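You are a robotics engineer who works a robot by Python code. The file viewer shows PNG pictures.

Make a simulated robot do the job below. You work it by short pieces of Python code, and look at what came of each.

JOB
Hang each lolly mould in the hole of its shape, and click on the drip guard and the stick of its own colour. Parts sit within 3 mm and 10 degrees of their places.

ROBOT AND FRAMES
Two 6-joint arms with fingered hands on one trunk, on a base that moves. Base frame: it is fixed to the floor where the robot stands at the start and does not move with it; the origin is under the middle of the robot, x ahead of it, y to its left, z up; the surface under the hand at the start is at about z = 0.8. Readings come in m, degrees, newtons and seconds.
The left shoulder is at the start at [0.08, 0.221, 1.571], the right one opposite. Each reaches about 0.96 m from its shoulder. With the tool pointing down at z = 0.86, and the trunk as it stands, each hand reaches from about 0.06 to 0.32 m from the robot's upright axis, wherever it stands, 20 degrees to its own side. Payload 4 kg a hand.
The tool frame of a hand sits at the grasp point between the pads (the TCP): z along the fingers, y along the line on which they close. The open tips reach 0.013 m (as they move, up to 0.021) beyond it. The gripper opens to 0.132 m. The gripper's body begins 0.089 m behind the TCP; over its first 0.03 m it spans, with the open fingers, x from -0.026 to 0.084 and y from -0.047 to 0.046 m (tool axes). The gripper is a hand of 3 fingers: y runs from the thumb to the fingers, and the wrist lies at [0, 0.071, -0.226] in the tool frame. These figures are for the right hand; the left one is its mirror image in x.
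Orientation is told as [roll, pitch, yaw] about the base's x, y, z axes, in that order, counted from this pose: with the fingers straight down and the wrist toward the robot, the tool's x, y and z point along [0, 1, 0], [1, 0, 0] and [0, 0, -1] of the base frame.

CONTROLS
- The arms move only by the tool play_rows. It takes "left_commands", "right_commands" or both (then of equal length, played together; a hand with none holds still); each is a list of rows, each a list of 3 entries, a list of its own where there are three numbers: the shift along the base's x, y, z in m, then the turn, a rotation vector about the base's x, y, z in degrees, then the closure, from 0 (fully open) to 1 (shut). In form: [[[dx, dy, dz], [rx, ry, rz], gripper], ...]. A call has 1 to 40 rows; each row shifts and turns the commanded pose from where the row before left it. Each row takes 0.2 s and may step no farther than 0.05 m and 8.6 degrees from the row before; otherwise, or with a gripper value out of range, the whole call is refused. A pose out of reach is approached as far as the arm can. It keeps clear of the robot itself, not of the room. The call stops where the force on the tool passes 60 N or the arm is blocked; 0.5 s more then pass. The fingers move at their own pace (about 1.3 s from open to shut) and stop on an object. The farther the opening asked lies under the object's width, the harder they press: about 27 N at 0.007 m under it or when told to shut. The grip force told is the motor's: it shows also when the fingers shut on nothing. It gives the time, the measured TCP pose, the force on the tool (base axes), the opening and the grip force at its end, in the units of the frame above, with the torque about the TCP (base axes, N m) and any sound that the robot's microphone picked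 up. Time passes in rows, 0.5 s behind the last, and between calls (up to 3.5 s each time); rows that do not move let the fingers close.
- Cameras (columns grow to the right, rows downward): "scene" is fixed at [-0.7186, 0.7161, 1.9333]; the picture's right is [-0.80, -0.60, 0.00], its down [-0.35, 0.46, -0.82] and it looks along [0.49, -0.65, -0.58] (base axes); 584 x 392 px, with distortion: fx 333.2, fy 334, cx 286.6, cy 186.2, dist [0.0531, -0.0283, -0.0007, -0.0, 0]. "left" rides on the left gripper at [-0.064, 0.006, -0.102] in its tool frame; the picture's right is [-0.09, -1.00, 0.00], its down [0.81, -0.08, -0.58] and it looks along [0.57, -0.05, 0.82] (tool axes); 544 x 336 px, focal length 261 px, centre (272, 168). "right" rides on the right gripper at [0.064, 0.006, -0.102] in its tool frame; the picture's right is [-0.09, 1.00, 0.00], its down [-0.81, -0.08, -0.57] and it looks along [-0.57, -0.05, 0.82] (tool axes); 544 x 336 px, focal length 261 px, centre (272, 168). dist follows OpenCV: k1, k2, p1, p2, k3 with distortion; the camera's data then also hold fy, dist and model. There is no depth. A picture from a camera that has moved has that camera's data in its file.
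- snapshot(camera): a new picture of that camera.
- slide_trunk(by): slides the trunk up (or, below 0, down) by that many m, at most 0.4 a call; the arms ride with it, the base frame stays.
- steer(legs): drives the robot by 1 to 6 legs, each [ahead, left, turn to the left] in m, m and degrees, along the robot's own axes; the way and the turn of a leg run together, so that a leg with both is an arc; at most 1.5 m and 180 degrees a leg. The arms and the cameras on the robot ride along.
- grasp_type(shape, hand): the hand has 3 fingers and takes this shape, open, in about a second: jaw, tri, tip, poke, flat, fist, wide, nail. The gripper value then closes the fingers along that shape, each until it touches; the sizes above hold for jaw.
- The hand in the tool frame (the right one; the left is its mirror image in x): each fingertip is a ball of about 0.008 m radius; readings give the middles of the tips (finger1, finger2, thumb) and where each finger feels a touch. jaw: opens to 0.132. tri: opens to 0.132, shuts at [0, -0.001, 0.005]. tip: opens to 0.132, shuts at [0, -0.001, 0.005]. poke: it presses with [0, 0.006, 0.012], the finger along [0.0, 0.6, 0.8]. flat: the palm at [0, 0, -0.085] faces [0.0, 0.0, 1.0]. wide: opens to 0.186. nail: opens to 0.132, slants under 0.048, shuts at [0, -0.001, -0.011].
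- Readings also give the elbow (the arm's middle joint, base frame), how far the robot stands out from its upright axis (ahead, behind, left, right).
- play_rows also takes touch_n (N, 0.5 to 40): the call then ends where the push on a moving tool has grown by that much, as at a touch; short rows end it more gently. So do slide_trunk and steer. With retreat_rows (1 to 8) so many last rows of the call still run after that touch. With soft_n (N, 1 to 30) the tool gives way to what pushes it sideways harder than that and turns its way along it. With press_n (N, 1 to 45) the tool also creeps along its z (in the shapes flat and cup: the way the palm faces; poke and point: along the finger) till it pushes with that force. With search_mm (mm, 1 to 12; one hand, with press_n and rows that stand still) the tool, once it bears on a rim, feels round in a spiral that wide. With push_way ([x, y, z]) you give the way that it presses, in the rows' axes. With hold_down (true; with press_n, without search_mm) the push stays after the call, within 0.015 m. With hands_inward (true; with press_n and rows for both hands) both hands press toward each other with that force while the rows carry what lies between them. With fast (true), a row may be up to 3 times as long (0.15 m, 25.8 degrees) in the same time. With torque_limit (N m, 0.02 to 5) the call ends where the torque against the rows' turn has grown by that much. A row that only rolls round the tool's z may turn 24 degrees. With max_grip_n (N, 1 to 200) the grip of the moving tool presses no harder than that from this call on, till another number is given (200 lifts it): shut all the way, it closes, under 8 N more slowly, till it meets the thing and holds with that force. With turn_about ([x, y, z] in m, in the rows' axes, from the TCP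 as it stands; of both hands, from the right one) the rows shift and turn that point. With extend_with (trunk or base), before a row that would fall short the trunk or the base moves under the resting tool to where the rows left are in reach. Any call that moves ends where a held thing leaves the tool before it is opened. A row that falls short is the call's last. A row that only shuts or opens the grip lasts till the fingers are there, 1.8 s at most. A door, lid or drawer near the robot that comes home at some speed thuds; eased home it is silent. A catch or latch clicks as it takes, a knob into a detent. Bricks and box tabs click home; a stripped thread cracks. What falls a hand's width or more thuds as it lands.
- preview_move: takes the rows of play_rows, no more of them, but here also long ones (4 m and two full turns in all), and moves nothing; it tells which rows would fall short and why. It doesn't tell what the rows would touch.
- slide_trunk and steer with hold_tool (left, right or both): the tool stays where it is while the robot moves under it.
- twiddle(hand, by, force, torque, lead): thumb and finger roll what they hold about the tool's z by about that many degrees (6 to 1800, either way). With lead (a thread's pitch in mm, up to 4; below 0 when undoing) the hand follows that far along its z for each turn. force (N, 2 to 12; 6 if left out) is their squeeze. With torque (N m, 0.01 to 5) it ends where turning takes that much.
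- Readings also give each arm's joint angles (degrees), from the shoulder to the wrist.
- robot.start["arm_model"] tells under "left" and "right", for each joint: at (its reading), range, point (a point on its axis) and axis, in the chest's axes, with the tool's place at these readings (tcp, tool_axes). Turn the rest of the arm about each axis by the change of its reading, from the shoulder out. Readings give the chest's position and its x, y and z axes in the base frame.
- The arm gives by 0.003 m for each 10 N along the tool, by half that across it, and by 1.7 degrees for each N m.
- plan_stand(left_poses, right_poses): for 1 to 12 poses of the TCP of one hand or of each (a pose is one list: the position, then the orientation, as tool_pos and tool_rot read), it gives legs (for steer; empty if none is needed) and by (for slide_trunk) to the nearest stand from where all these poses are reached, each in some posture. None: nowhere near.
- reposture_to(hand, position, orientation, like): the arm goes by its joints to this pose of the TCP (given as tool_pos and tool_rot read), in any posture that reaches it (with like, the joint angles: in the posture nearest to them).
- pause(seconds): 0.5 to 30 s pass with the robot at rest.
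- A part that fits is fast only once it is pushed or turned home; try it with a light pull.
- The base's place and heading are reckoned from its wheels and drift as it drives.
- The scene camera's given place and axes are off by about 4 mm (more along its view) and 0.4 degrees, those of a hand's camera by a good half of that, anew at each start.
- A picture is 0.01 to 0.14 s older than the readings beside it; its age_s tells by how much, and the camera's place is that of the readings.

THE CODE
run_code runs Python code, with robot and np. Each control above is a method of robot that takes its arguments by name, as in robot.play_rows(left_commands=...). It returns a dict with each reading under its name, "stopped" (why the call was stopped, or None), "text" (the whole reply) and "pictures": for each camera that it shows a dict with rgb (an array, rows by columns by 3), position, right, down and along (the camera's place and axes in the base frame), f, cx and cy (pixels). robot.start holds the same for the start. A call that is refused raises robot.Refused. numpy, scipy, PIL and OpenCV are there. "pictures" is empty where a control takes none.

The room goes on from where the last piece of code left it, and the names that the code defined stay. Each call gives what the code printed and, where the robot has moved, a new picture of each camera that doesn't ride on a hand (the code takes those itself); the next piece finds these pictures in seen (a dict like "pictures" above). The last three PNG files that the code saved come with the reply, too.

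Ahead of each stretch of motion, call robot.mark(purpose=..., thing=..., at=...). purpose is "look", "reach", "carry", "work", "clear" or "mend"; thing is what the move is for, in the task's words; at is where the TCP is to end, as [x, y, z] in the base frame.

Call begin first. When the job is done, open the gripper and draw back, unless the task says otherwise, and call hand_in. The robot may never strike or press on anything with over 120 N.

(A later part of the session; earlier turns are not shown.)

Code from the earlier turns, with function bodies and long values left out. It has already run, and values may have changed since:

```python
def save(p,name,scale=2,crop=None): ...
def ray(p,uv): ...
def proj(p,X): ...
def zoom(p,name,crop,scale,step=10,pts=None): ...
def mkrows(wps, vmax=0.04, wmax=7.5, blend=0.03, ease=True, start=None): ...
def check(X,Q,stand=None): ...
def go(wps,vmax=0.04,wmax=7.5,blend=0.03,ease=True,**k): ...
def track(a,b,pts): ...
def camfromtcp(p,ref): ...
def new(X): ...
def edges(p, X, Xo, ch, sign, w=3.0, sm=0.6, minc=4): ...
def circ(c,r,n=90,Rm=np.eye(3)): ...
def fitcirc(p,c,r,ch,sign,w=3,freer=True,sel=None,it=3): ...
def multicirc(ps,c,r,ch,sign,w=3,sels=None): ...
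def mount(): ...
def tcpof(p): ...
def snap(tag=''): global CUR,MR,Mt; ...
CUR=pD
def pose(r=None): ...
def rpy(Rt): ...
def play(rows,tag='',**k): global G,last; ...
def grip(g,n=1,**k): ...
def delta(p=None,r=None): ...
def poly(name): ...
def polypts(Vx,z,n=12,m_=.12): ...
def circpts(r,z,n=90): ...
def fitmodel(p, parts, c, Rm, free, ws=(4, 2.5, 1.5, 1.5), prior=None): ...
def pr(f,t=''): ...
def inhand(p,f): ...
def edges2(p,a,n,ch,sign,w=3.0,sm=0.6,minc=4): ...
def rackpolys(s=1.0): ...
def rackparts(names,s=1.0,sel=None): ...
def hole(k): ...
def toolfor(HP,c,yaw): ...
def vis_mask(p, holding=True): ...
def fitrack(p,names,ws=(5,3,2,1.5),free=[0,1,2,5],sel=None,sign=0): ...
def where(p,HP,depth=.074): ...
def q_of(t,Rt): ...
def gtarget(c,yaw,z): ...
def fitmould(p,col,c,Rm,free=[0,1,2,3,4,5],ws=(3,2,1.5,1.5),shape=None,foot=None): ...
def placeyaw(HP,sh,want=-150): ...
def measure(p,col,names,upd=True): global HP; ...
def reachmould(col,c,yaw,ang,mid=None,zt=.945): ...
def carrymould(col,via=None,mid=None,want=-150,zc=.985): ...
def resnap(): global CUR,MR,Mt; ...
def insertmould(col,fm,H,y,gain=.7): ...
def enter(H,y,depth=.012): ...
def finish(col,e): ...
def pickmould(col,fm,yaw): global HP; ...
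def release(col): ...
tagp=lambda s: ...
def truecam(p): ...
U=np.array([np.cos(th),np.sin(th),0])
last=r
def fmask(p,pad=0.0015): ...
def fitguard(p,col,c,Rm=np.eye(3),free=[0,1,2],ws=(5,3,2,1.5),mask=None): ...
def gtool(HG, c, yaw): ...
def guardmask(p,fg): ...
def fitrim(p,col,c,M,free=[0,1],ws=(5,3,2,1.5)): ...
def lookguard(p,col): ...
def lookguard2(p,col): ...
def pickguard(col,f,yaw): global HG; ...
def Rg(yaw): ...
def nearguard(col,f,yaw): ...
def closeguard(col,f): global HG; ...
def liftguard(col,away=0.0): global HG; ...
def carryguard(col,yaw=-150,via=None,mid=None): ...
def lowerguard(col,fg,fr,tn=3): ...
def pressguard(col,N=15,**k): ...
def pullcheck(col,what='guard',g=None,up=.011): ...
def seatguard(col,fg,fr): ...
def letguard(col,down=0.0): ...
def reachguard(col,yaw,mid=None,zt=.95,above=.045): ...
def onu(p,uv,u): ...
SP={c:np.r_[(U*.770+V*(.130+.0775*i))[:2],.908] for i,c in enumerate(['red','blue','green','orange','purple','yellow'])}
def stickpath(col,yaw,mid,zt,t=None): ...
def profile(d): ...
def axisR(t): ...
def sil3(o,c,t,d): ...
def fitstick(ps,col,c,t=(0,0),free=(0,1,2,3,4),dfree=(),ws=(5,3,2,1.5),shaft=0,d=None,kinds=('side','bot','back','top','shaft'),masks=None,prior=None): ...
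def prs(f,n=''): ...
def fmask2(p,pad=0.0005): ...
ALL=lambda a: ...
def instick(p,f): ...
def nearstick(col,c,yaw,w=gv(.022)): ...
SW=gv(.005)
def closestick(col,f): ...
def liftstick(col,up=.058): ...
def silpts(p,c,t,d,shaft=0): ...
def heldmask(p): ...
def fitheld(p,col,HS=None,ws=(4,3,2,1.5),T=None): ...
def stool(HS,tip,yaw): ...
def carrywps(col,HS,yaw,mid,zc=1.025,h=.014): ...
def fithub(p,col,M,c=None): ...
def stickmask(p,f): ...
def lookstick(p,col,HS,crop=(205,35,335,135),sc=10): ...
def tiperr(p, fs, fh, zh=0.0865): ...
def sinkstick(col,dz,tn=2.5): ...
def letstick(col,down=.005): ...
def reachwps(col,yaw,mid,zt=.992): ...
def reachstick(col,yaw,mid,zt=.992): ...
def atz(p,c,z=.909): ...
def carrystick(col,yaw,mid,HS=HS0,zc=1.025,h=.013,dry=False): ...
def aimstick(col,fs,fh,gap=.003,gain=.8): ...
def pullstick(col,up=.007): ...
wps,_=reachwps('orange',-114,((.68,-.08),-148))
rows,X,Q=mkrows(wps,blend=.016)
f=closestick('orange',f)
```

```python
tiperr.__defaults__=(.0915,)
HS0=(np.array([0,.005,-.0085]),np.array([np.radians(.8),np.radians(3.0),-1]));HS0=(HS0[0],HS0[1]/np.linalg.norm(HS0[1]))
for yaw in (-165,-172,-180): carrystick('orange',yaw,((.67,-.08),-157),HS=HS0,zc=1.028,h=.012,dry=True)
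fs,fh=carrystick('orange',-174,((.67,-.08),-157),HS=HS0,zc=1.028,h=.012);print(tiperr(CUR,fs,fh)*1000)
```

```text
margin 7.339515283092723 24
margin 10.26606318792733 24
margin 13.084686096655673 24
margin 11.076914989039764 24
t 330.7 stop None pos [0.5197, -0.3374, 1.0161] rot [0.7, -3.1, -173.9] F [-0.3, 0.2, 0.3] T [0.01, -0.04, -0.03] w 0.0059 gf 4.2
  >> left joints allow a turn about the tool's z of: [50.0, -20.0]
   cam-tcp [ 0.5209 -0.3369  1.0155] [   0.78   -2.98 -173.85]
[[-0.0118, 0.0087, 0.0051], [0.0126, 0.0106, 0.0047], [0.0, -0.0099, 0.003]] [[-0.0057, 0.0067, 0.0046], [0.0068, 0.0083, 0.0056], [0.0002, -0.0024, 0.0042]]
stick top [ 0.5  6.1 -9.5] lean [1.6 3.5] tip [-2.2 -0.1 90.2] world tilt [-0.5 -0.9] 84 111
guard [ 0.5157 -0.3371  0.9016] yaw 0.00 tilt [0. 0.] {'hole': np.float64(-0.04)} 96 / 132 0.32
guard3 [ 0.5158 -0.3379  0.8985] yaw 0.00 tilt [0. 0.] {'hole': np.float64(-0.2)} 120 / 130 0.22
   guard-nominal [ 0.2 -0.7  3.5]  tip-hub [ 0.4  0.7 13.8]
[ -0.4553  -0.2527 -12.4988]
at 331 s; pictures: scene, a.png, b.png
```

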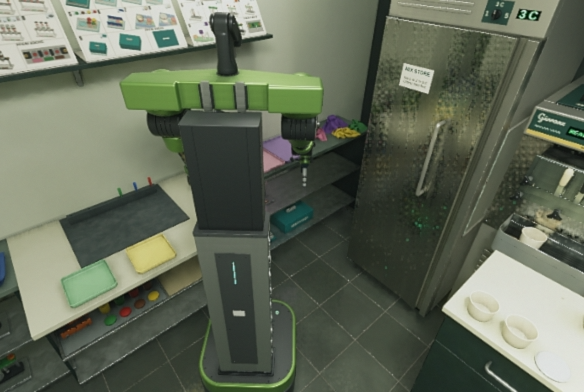

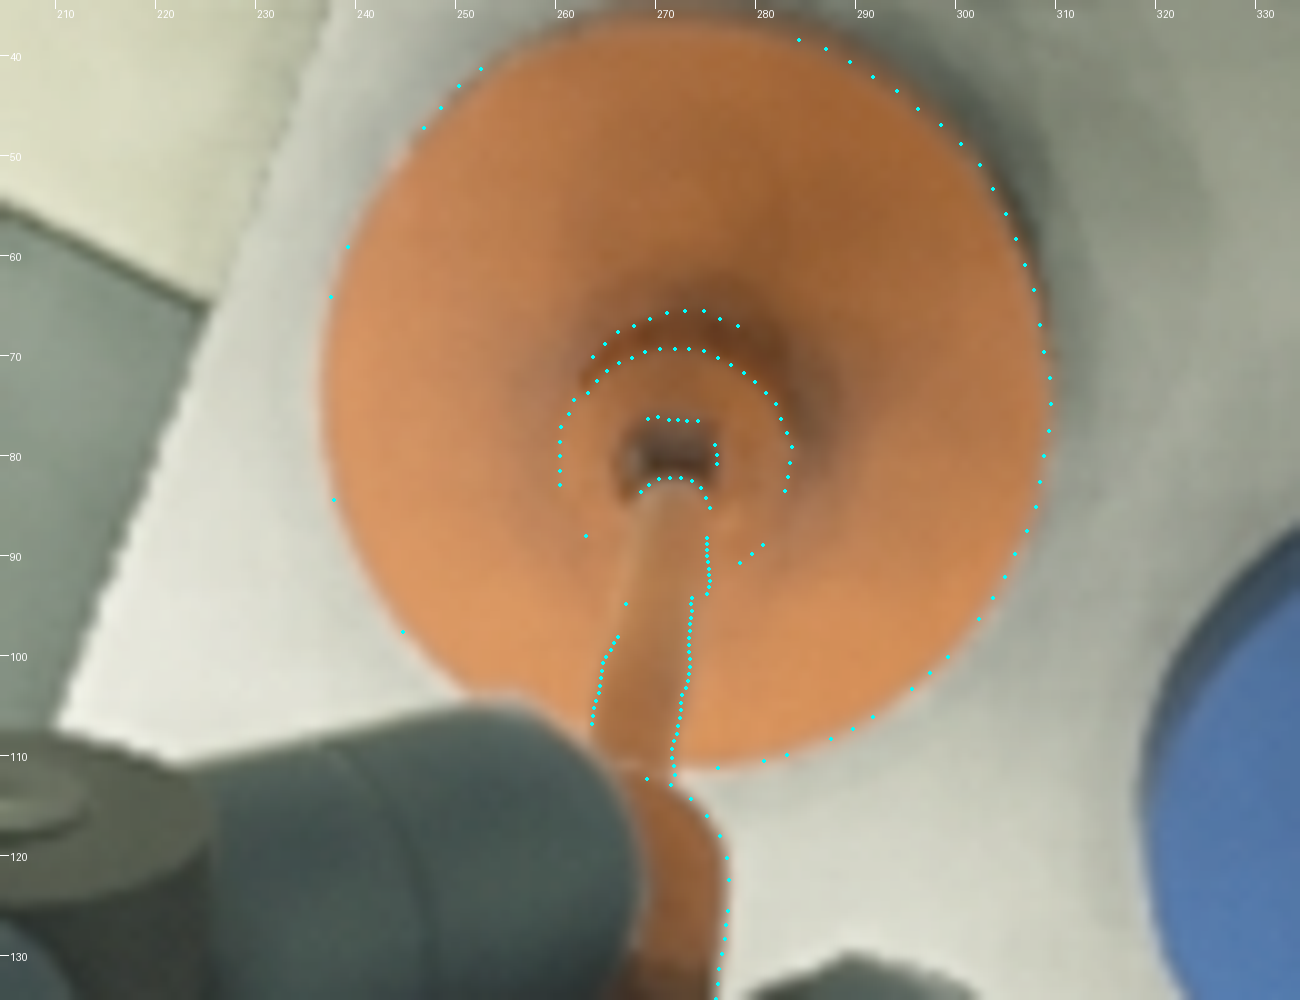

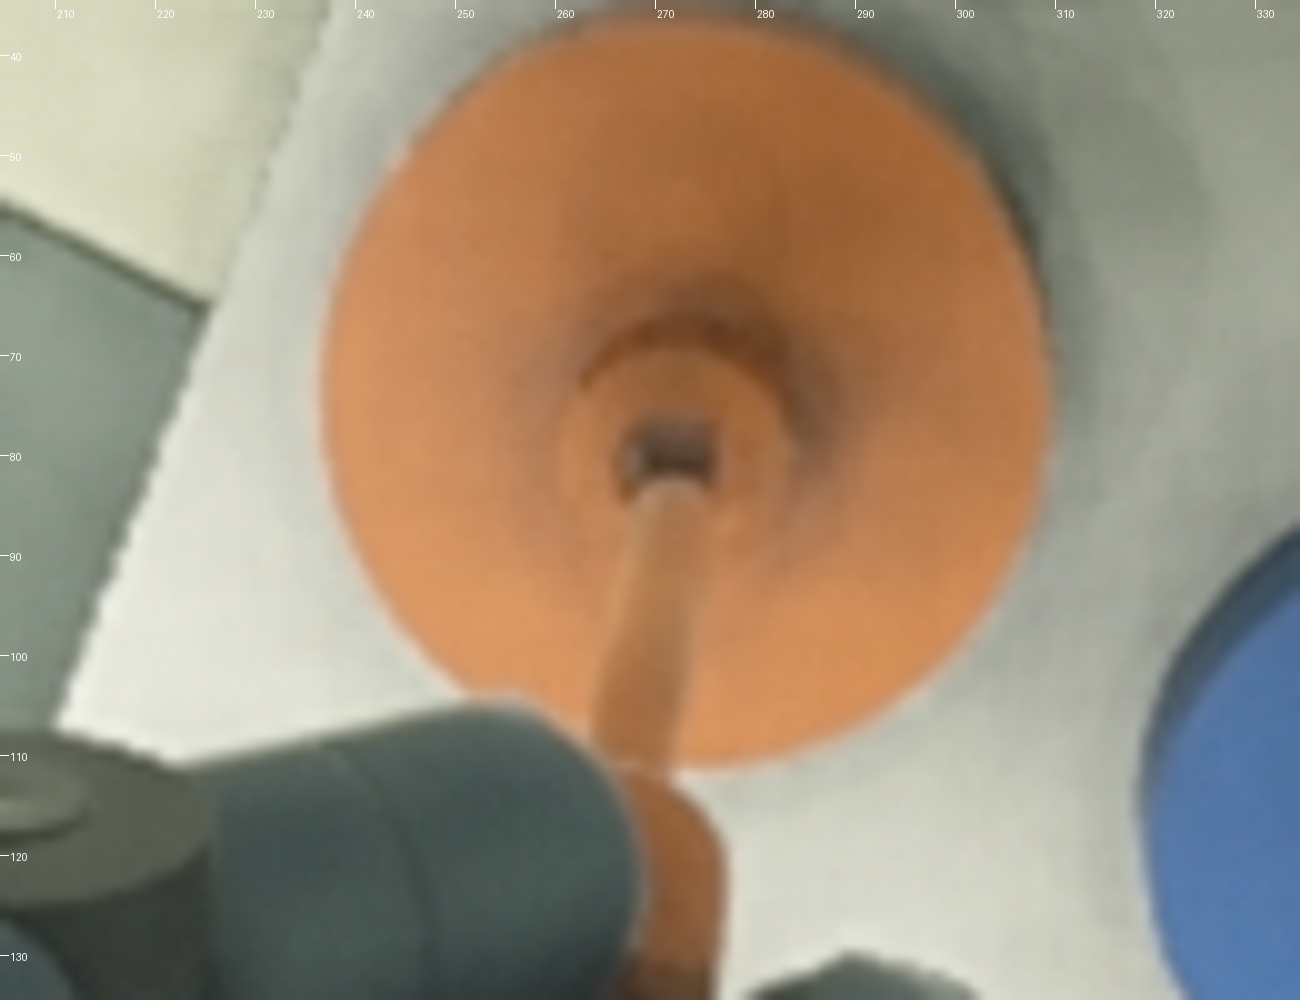

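```python
def insertstick(col,fs,fh,gain=.7,tn=2.2):
    e=tiperr(CUR,fs,fh);d=np.r_[e[:2]*gain,0];z0=pose()[0][2]
    first=-e[2]+.005;n1=int(np.ceil(first/.003));rest=z0-first-.939;n2=int(np.ceil(rest/.005))
    rows=[[[0,0,-first/n1],[0,0,0],SW] for _ in range(n1)]+[[[0,0,-rest/n2],[0,0,0],SW] for _ in range(n2)]
    rows[0][0][0]=d[0];rows[0][0][1]=d[1]
    p=play(rows,touch_n=tn,tag='stick down '+col);print(last['left_fingertips'],last.get('left_touch'))
    q=dict(p);q['rgb']=(255*(p['rgb']/255.)**.75).astype(np.uint8);zoom(q,'a.png',(195,45,345,195),8,10);return p
p=insertstick('orange',fs,fh)
if 'snap' in last['text']: pullstick('orange')
```

```text
t 335.1 stop stopped in row 18 (left hand): the force on the tool changed by as much as was asked; the commanded pose now lies on the row's line, as far along as the tool got pos [0.5222, -0.3366, 0.9427] rot [0.7, -3.1, -173.8] F [0.0, 0.1, -0.3] T [0.0, -0.02, -0.01] w 0.0047 gf 3.4
  >> left joints allow a turn about the tool's z of: [50.0, -40.0] | heard: snap | stopped in row 18 (left hand): the force on the tool changed by as much as was asked; the commanded pose now lies on the row's line, as far along as the tool got
   cam-tcp [ 0.5211 -0.336   0.9433] [   0.68   -2.87 -173.86]
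[[-0.0118, 0.0087, 0.0051], [0.0126, 0.0106, 0.0047], [0.0002, -0.0107, 0.0047]] [[-0.0061, 0.0069, 0.0058], [0.0077, 0.008, 0.0056], [-0.0005, -0.0031, 0.004]]
t 336.3 stop None pos [0.5218, -0.3371, 0.9487] rot [0.7, -3.1, -173.8] F [-0.1, 0.2, -0.8] T [0.0, -0.02, -0.02] w 0.0048 gf 1.1
  >> left joints allow a turn about the tool's z of: [50.0, -30.0]
   cam-tcp [ 0.521  -0.3351  0.949 ] [   0.65   -2.99 -173.84]
rose [-0.0902  0.9275  5.7692]
at 336 s; pictures: scene, a.png, b.png
```

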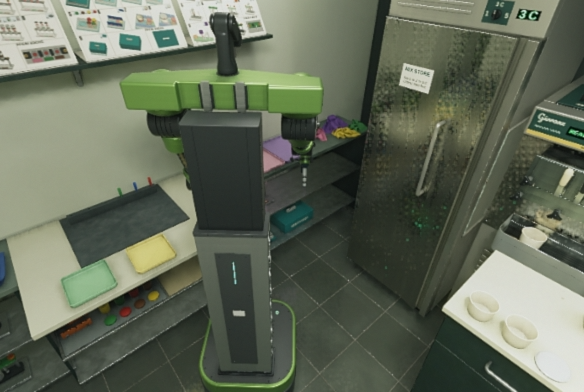

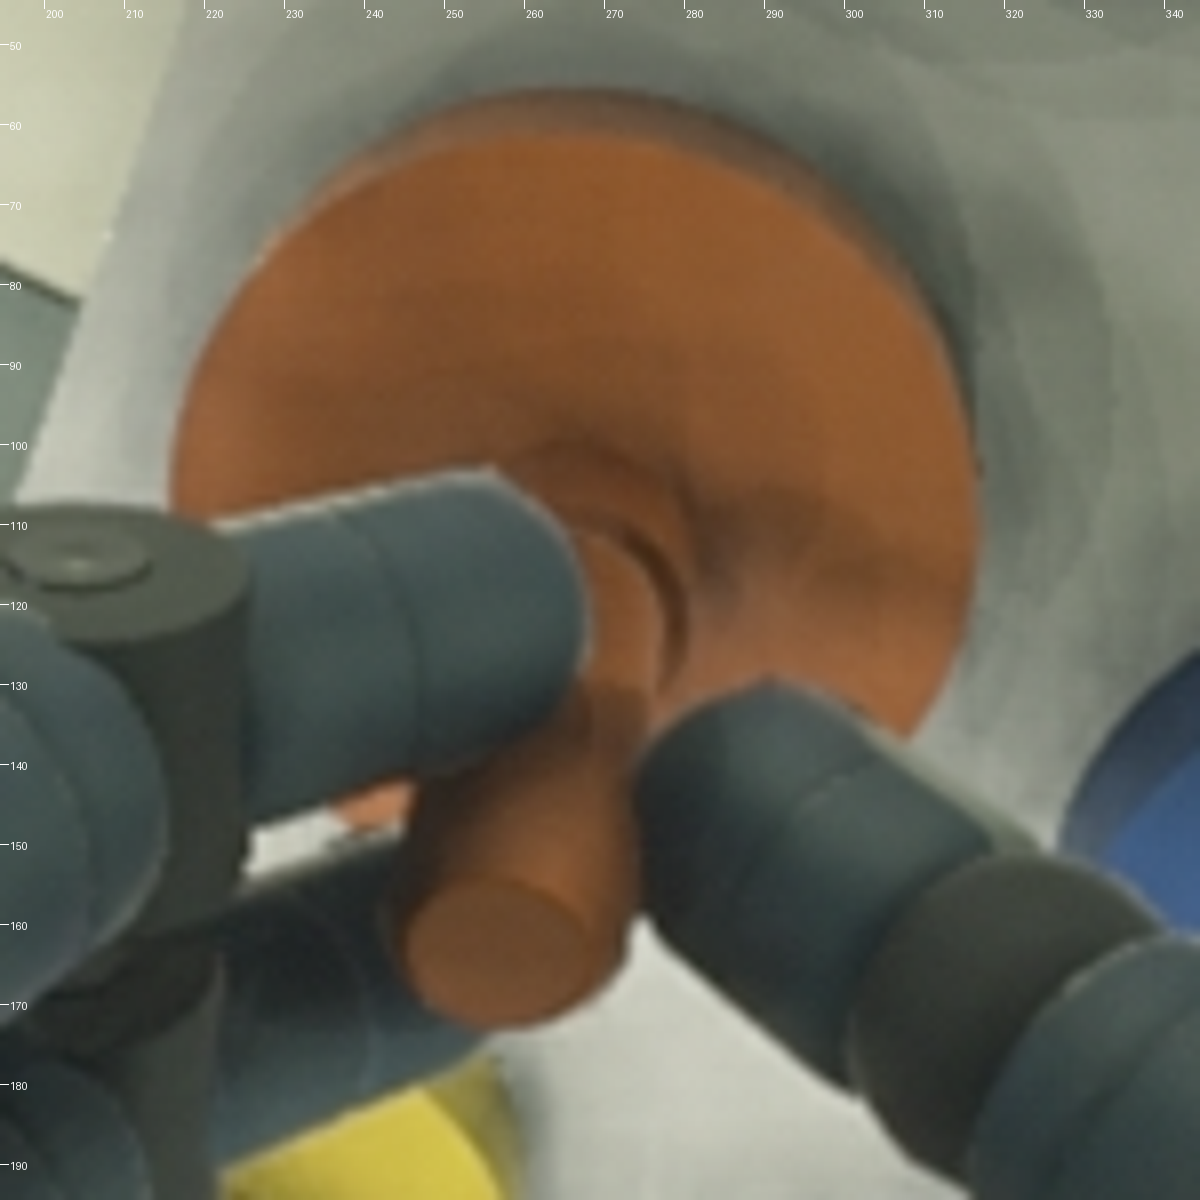

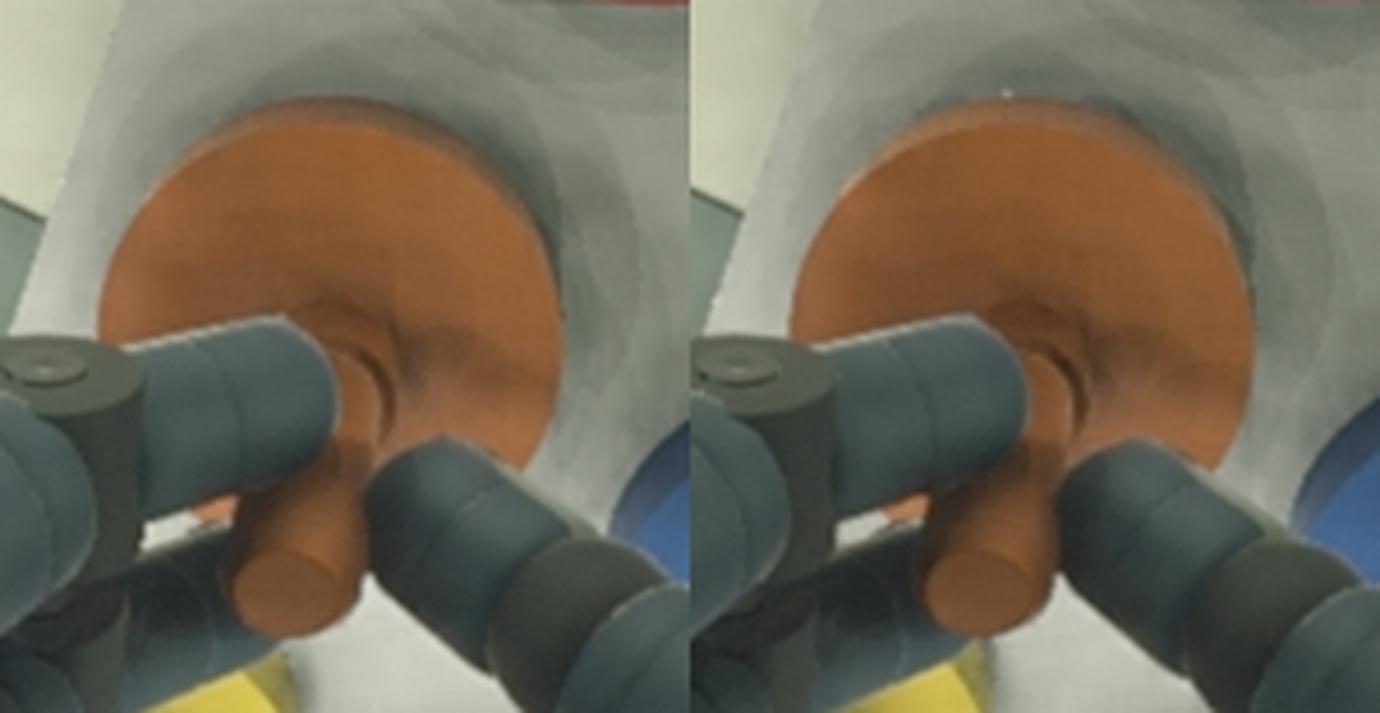

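```python
for c in ('red','blue','green'): SP[c][:2]+=U[:2]*.0015
wps,_=reachwps('blue',-118,((.65,-.17),-148));rows,X,Q=mkrows(wps,blend=.016);print(check(X,Q));assert check(X,Q)>3
letstick('orange',.006)
f=reachstick('blue',-118,((.65,-.17),-148))
```

```text
14.501232402583355
t 338.0 stop None pos [0.5215, -0.3366, 0.9458] rot [0.7, -3.1, -173.8] F [0.8, 0.9, 0.2] T [-0.04, -0.02, 0.0] w 0.031 gf 0.0
  >> left joints allow a turn about the tool's z of: [50.0, -40.0]
   cam-tcp [ 0.5226 -0.3358  0.9454] [   0.69   -2.98 -173.83]
None
margin 14.570498084594021 15
t 342.3 stop None pos [0.7968, 0.0049, 0.937] rot [0.0, 0.0, -118.1] F [0.3, 0.6, 0.3] T [0.0, -0.02, 0.02] w 0.0307 gf 0.1
  >> left joints allow a turn about the tool's z of: [60.0, -40.0]
   cam-tcp [0.7983 0.0042 0.9359] [  -0.16    0.06 -118.11]
 [ 0.7943 -0.0001  0.9096] [0.7672 0.2055 0.9096] tilt [0. 0.] {'r': 7.0, 'rt': 5.2, 'ch': 3.0, 'L': 40.0, 'rs': 3.0, 'rtip': 3.0, 'T': 100.0} 89 93 0.19
in hand [-0.0015  0.0057  0.0263]
at 342 s; pictures: scene, b.png, a.png
```

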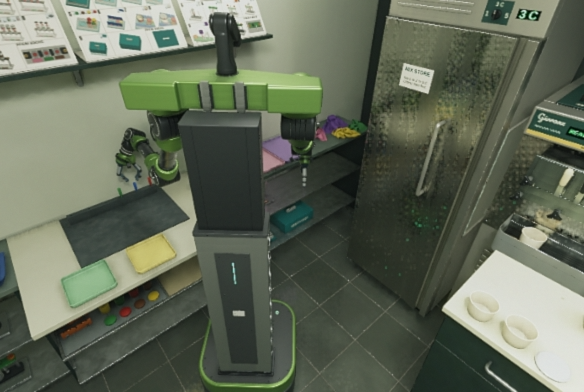

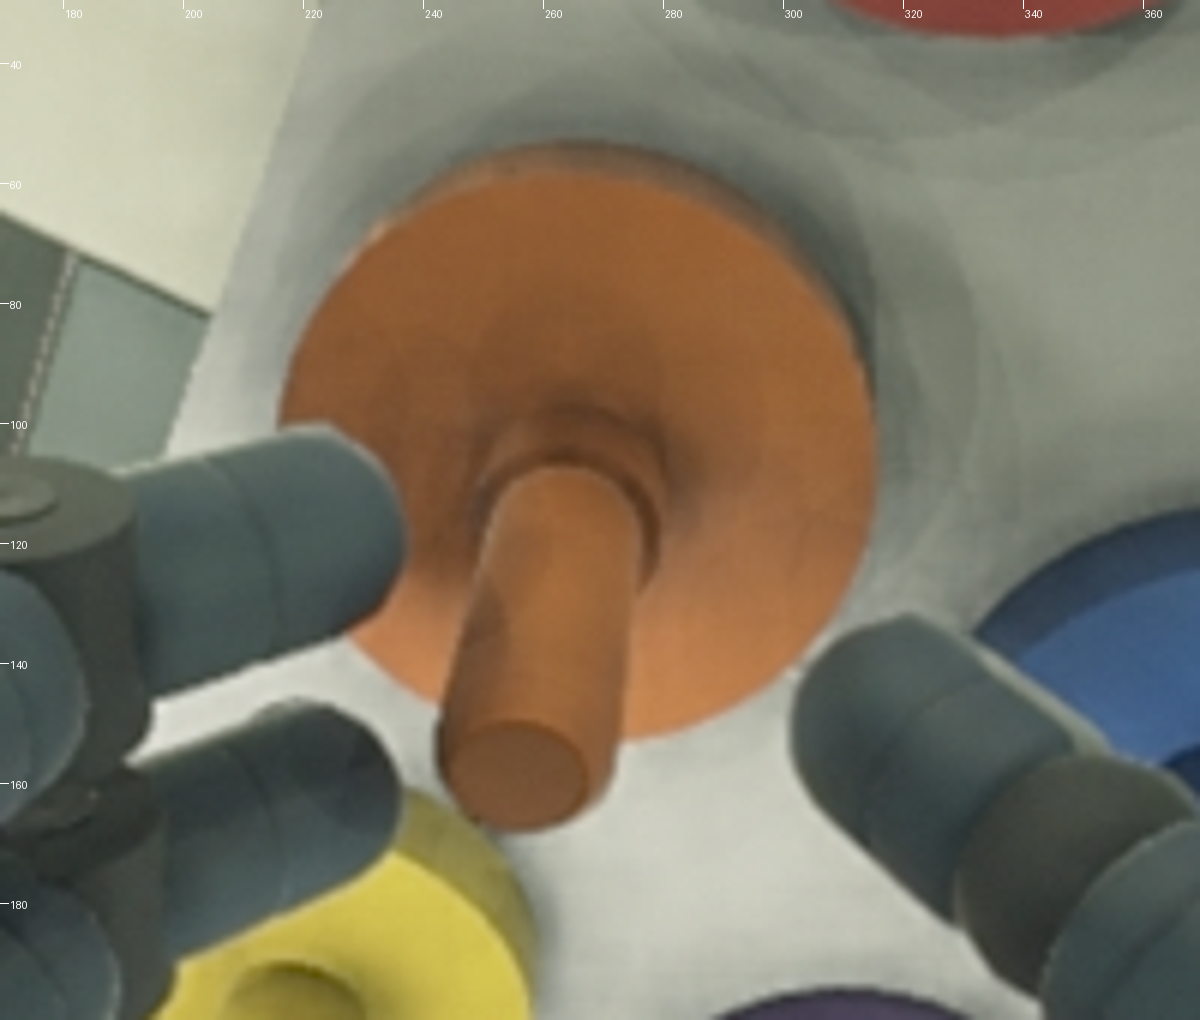

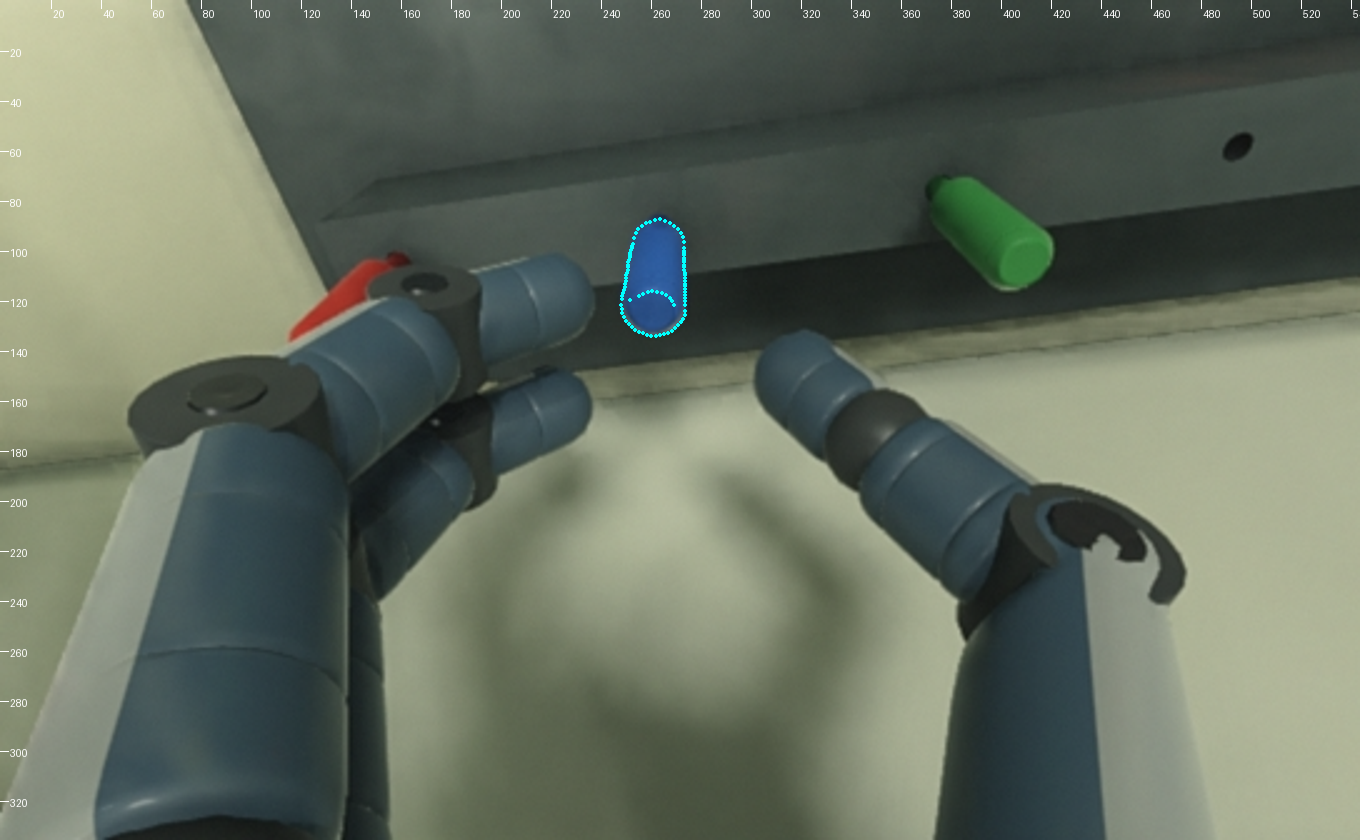

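```python
BI=np.array([.0014,.0012,0])
f=nearstick('blue',atz(CUR,f['c'],.9095)+BI,-118)
f=closestick('blue',f)
```

```text
t 343.8 stop None pos [0.7959, 0.0044, 0.9018] rot [-0.1, -0.1, -118.0] F [0.0, 0.1, -0.9] T [0.03, -0.03, -0.02] w 0.0202 gf 0.1
  >> left joints allow a turn about the tool's z of: [60.0, -50.0]
   cam-tcp [0.794 0.004 0.9  ] [  -0.18    0.06 -118.07]
 [ 0.7931 -0.0004  0.9075] [0.7662 0.2049 0.9075] tilt [0. 0.] {'r': 7.0, 'rt': 5.2, 'ch': 3.0, 'L': 40.0, 'rs': 3.0, 'rtip': 3.0, 'T': 100.0} 71 87 0.23
in hand [ 0.0013  0.0043 -0.0075] [[-0.0122, 0.0176, 0.0043], [0.0118, 0.0179, 0.0044], [0.0005, -0.0193, 0.0041]] None
t 345.6 stop None pos [0.7974, 0.0032, 0.9003] rot [0.0, -0.1, -118.1] F [0.0, 0.2, 0.5] T [-0.02, 0.01, 0.0] w 0.0091 gf 12.0
  >> left joints allow a turn about the tool's z of: [60.0, -50.0]
   cam-tcp [0.7978 0.0032 0.9009] [  -0.15    0.05 -118.  ]
 [0.7928 0.0006 0.9139] [0.7657 0.2058 0.9139] tilt [0. 0.] {'r': 7.0, 'rt': 5.2, 'ch': 3.0, 'L': 40.0, 'rs': 3.0, 'rtip': 3.0, 'T': 100.0} 25 37 0.3
in hand [-0.0032  0.0046 -0.013 ] [[-0.0117, 0.0072, 0.0033], [0.013, 0.011, 0.004], [-0.0002, -0.0107, 0.0017]] [[-0.0055, 0.0061, 0.0035], [0.0076, 0.007, 0.004], [0.0007, -0.0029, 0.0021]]
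at 346 s; pictures: scene, a.png
```

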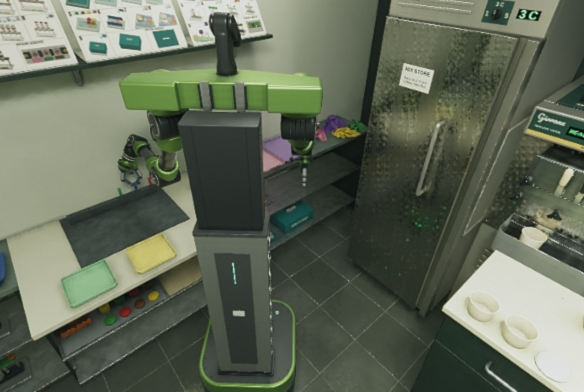

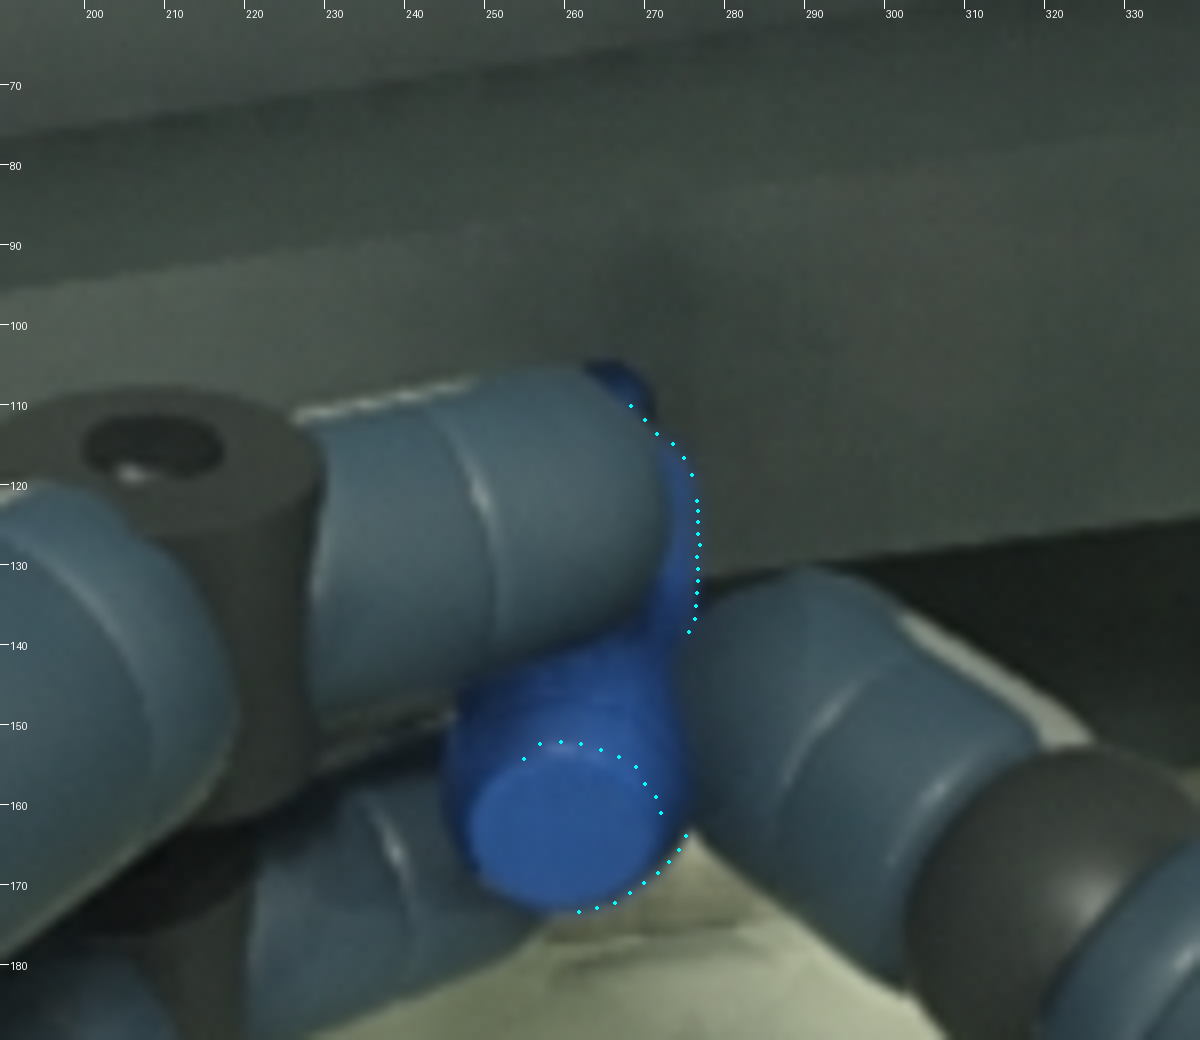

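```python
p=liftstick('blue',.028)
zoom(p,'a.png',(190,60,340,190),8,10)
```

```text
t 347.3 stop None pos [0.7965, 0.0019, 0.9274] rot [-0.1, -0.1, -118.1] F [-0.2, -0.3, -0.1] T [0.0, 0.04, -0.03] w 0.009 gf 12.2
  >> left joints allow a turn about the tool's z of: [60.0, -40.0]
   cam-tcp [0.7972 0.0022 0.9277] [  -0.13    0.17 -118.06]
[[-0.0117, 0.0072, 0.0033], [0.013, 0.011, 0.004], [-0.0002, -0.0107, 0.0017]] [[-0.0059, 0.0059, 0.0031], [0.0065, 0.0069, 0.0038], [0.0005, -0.0034, 0.002]]
at 347 s; pictures: scene, a.png
```

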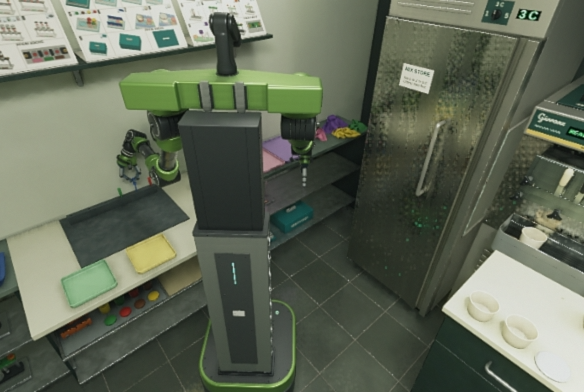

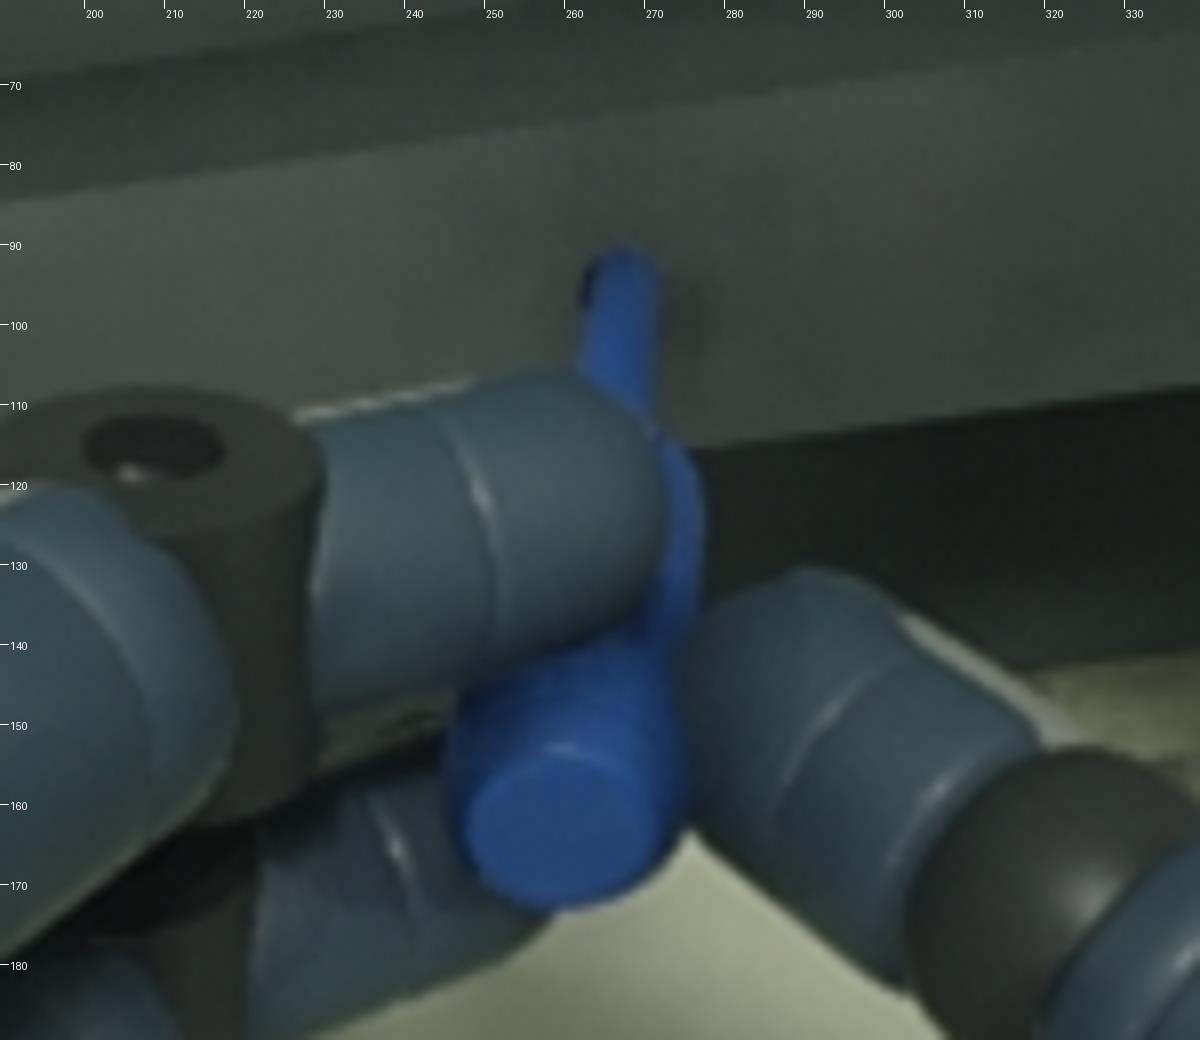

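```python
HSb=(np.array([.0005,.0048,-.008]),np.array([np.radians(1.5),np.radians(2.5),-1]));HSb=(HSb[0],HSb[1]/np.linalg.norm(HSb[1]))
for yaw in (-155,-165): carrystick('blue',yaw,((.68,-.16),-150),HS=HSb,zc=1.028,h=.012,dry=True)
fs,fh=carrystick('blue',-163,((.68,-.16),-150),HS=HSb,zc=1.028,h=.012);print(tiperr(CUR,fs,fh)*1000)
```

```text
margin 9.778826205576934 16
margin 12.777001975653405 16
margin 12.356739237740356 16
t 351.8 stop None pos [0.5951, -0.3561, 1.0168] rot [1.8, -2.8, -162.7] F [-0.7, 0.5, -0.1] T [0.0, 0.0, 0.0] w 0.0076 gf 11.0
  >> left joints allow a turn about the tool's z of: [60.0, -30.0]
   cam-tcp [ 0.5947 -0.3556  1.0175] [   1.63   -2.83 -162.68]
[[-0.0117, 0.0072, 0.0033], [0.013, 0.011, 0.004], [-0.0002, -0.0107, 0.0017]] [[-0.005, 0.0062, 0.0037], [0.0066, 0.0069, 0.0036], [0.0009, -0.0034, 0.0028]]
stick top [ 3.1  5.7 -4.5] lean [1.5 4.5] tip [ 0.5 -2.1 95.1] world tilt [-1.6 -0.3] 76 128
guard [ 0.5908 -0.3558  0.9016] yaw 0.00 tilt [0. 0.] {'hole': np.float64(1.12)} 107 / 144 0.29
guard3 [ 0.5908 -0.3565  0.8992] yaw 0.00 tilt [0. 0.] {'hole': np.float64(1.13)} 119 / 143 0.25
   guard-nominal [-0.1  0.8  3.5]  tip-hub [ 2.5 -3.7 10.8]
[ -2.1293   2.4422 -14.4109]
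at 352 s; pictures: scene, a.png, b.png
```

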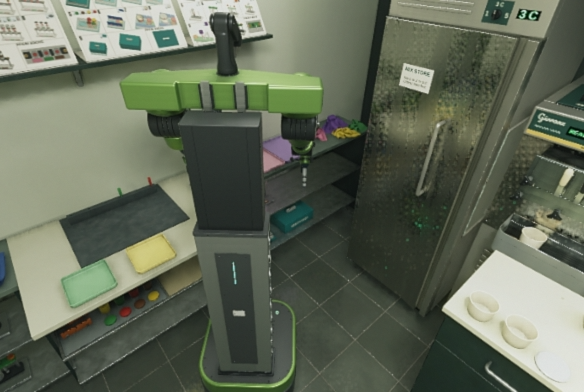

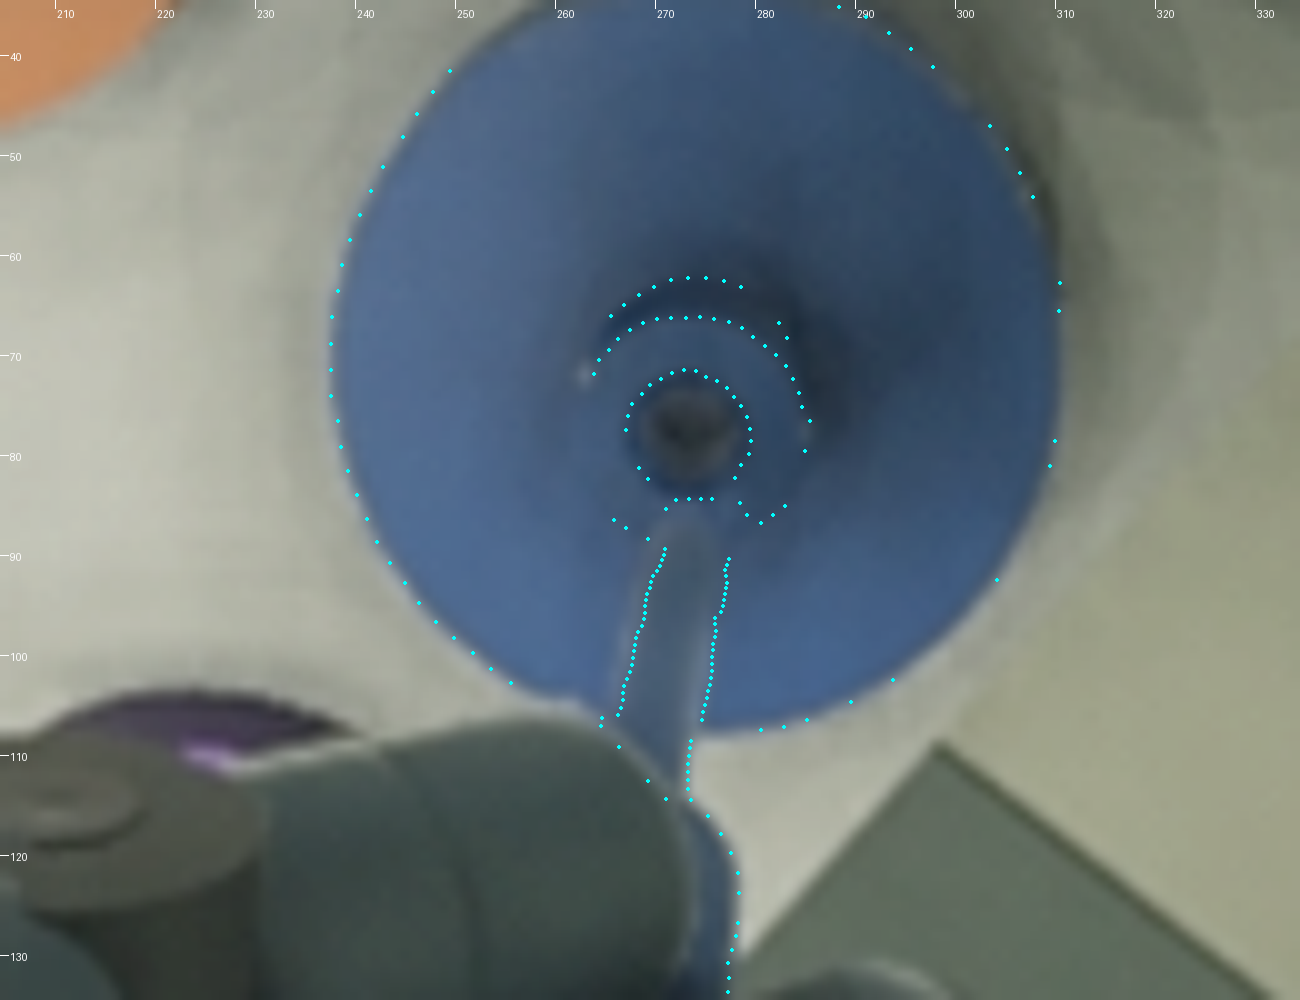

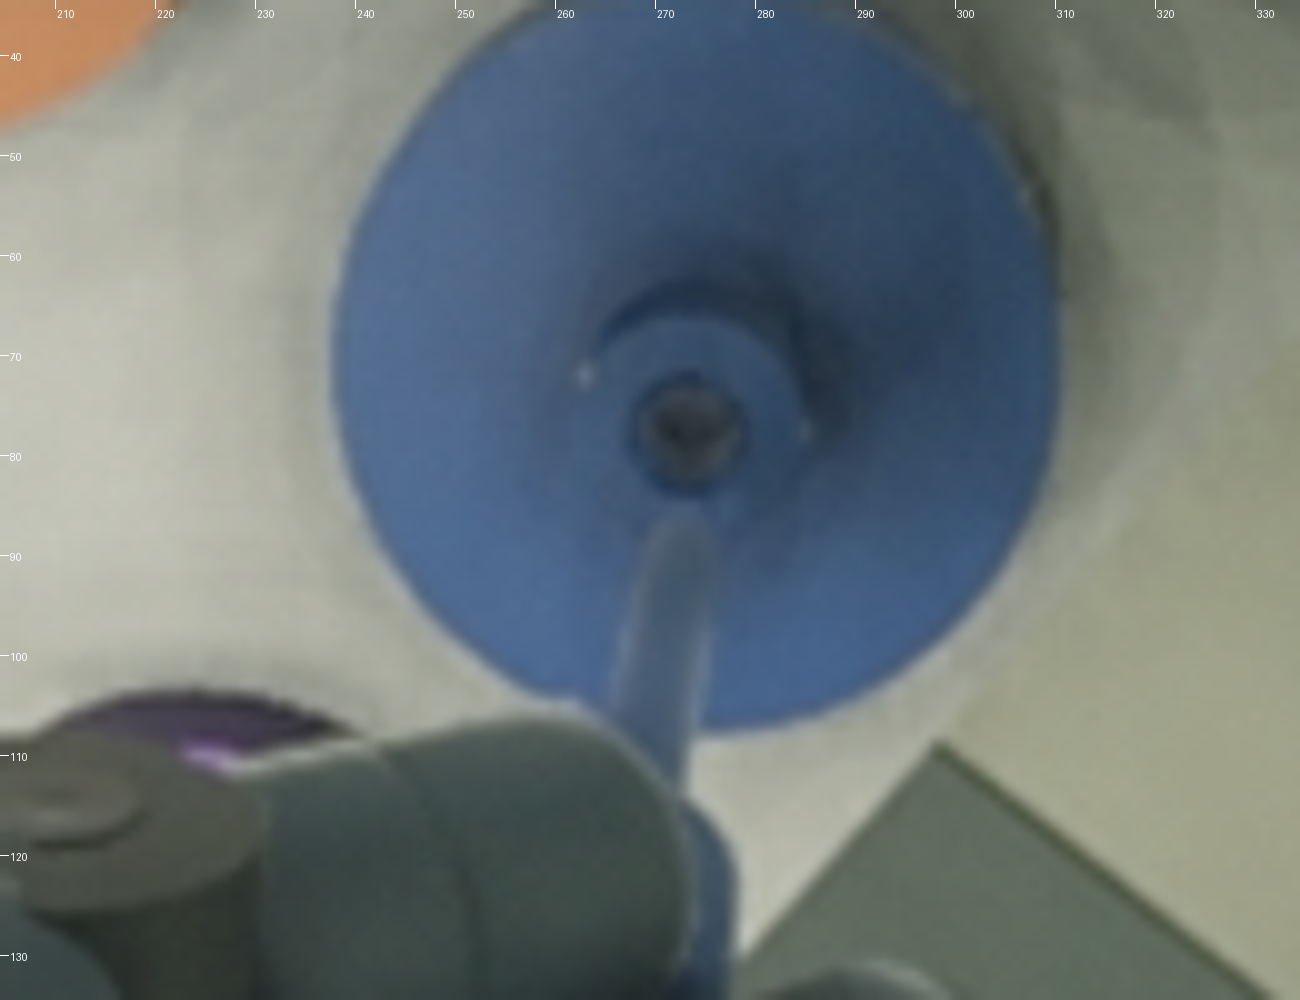

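```python
p=CUR;print(proj(p,fs['tip']))
d=ray(p,(272.9,88.8))[0];fs['tip']=p['position']+d*.2;print(tiperr(p,fs,fh)*1000)
fs['t']=fs['t']*.7
fs,fh=aimstick('blue',fs,fh,gap=.004,gain=.7)
```

```text
[274.0145  88.1506]
[ -1.5481   3.216  -14.4659]
err [ -1.5   3.2 -14.5] turn [-0.2  0.9  0. ]
t 353.1 stop None pos [0.595, -0.352, 1.0043] rot [1.4, -3.5, -162.7] F [0.1, -0.3, -0.1] T [0.03, -0.01, 0.01] w 0.0076 gf 11.1
  >> left joints allow a turn about the tool's z of: [60.0, -30.0]
   cam-tcp [ 0.5961 -0.3521  1.0057] [   1.4    -3.48 -162.69]
stick top [ 1.2  5.5 -7.4] lean [-0.1  3.8] tip [ 1.3 -1.2 92.4] world tilt [-0.7  1.3] 78 113
guard [ 0.5904 -0.3561  0.9016] yaw 0.00 tilt [0. 0.] {'hole': np.float64(1.24)} 106 / 130 0.34
guard3 [ 0.5905 -0.3566  0.8996] yaw 0.00 tilt [0. 0.] {'hole': np.float64(0.83)} 106 / 128 0.27
   guard-nominal [-0.5  0.5  3.5]  tip-hub [ 2.5 -0.8  1.8]
err now [-2.4  0.5 -2.8]
at 353 s; pictures: scene, a.png, b.png
```

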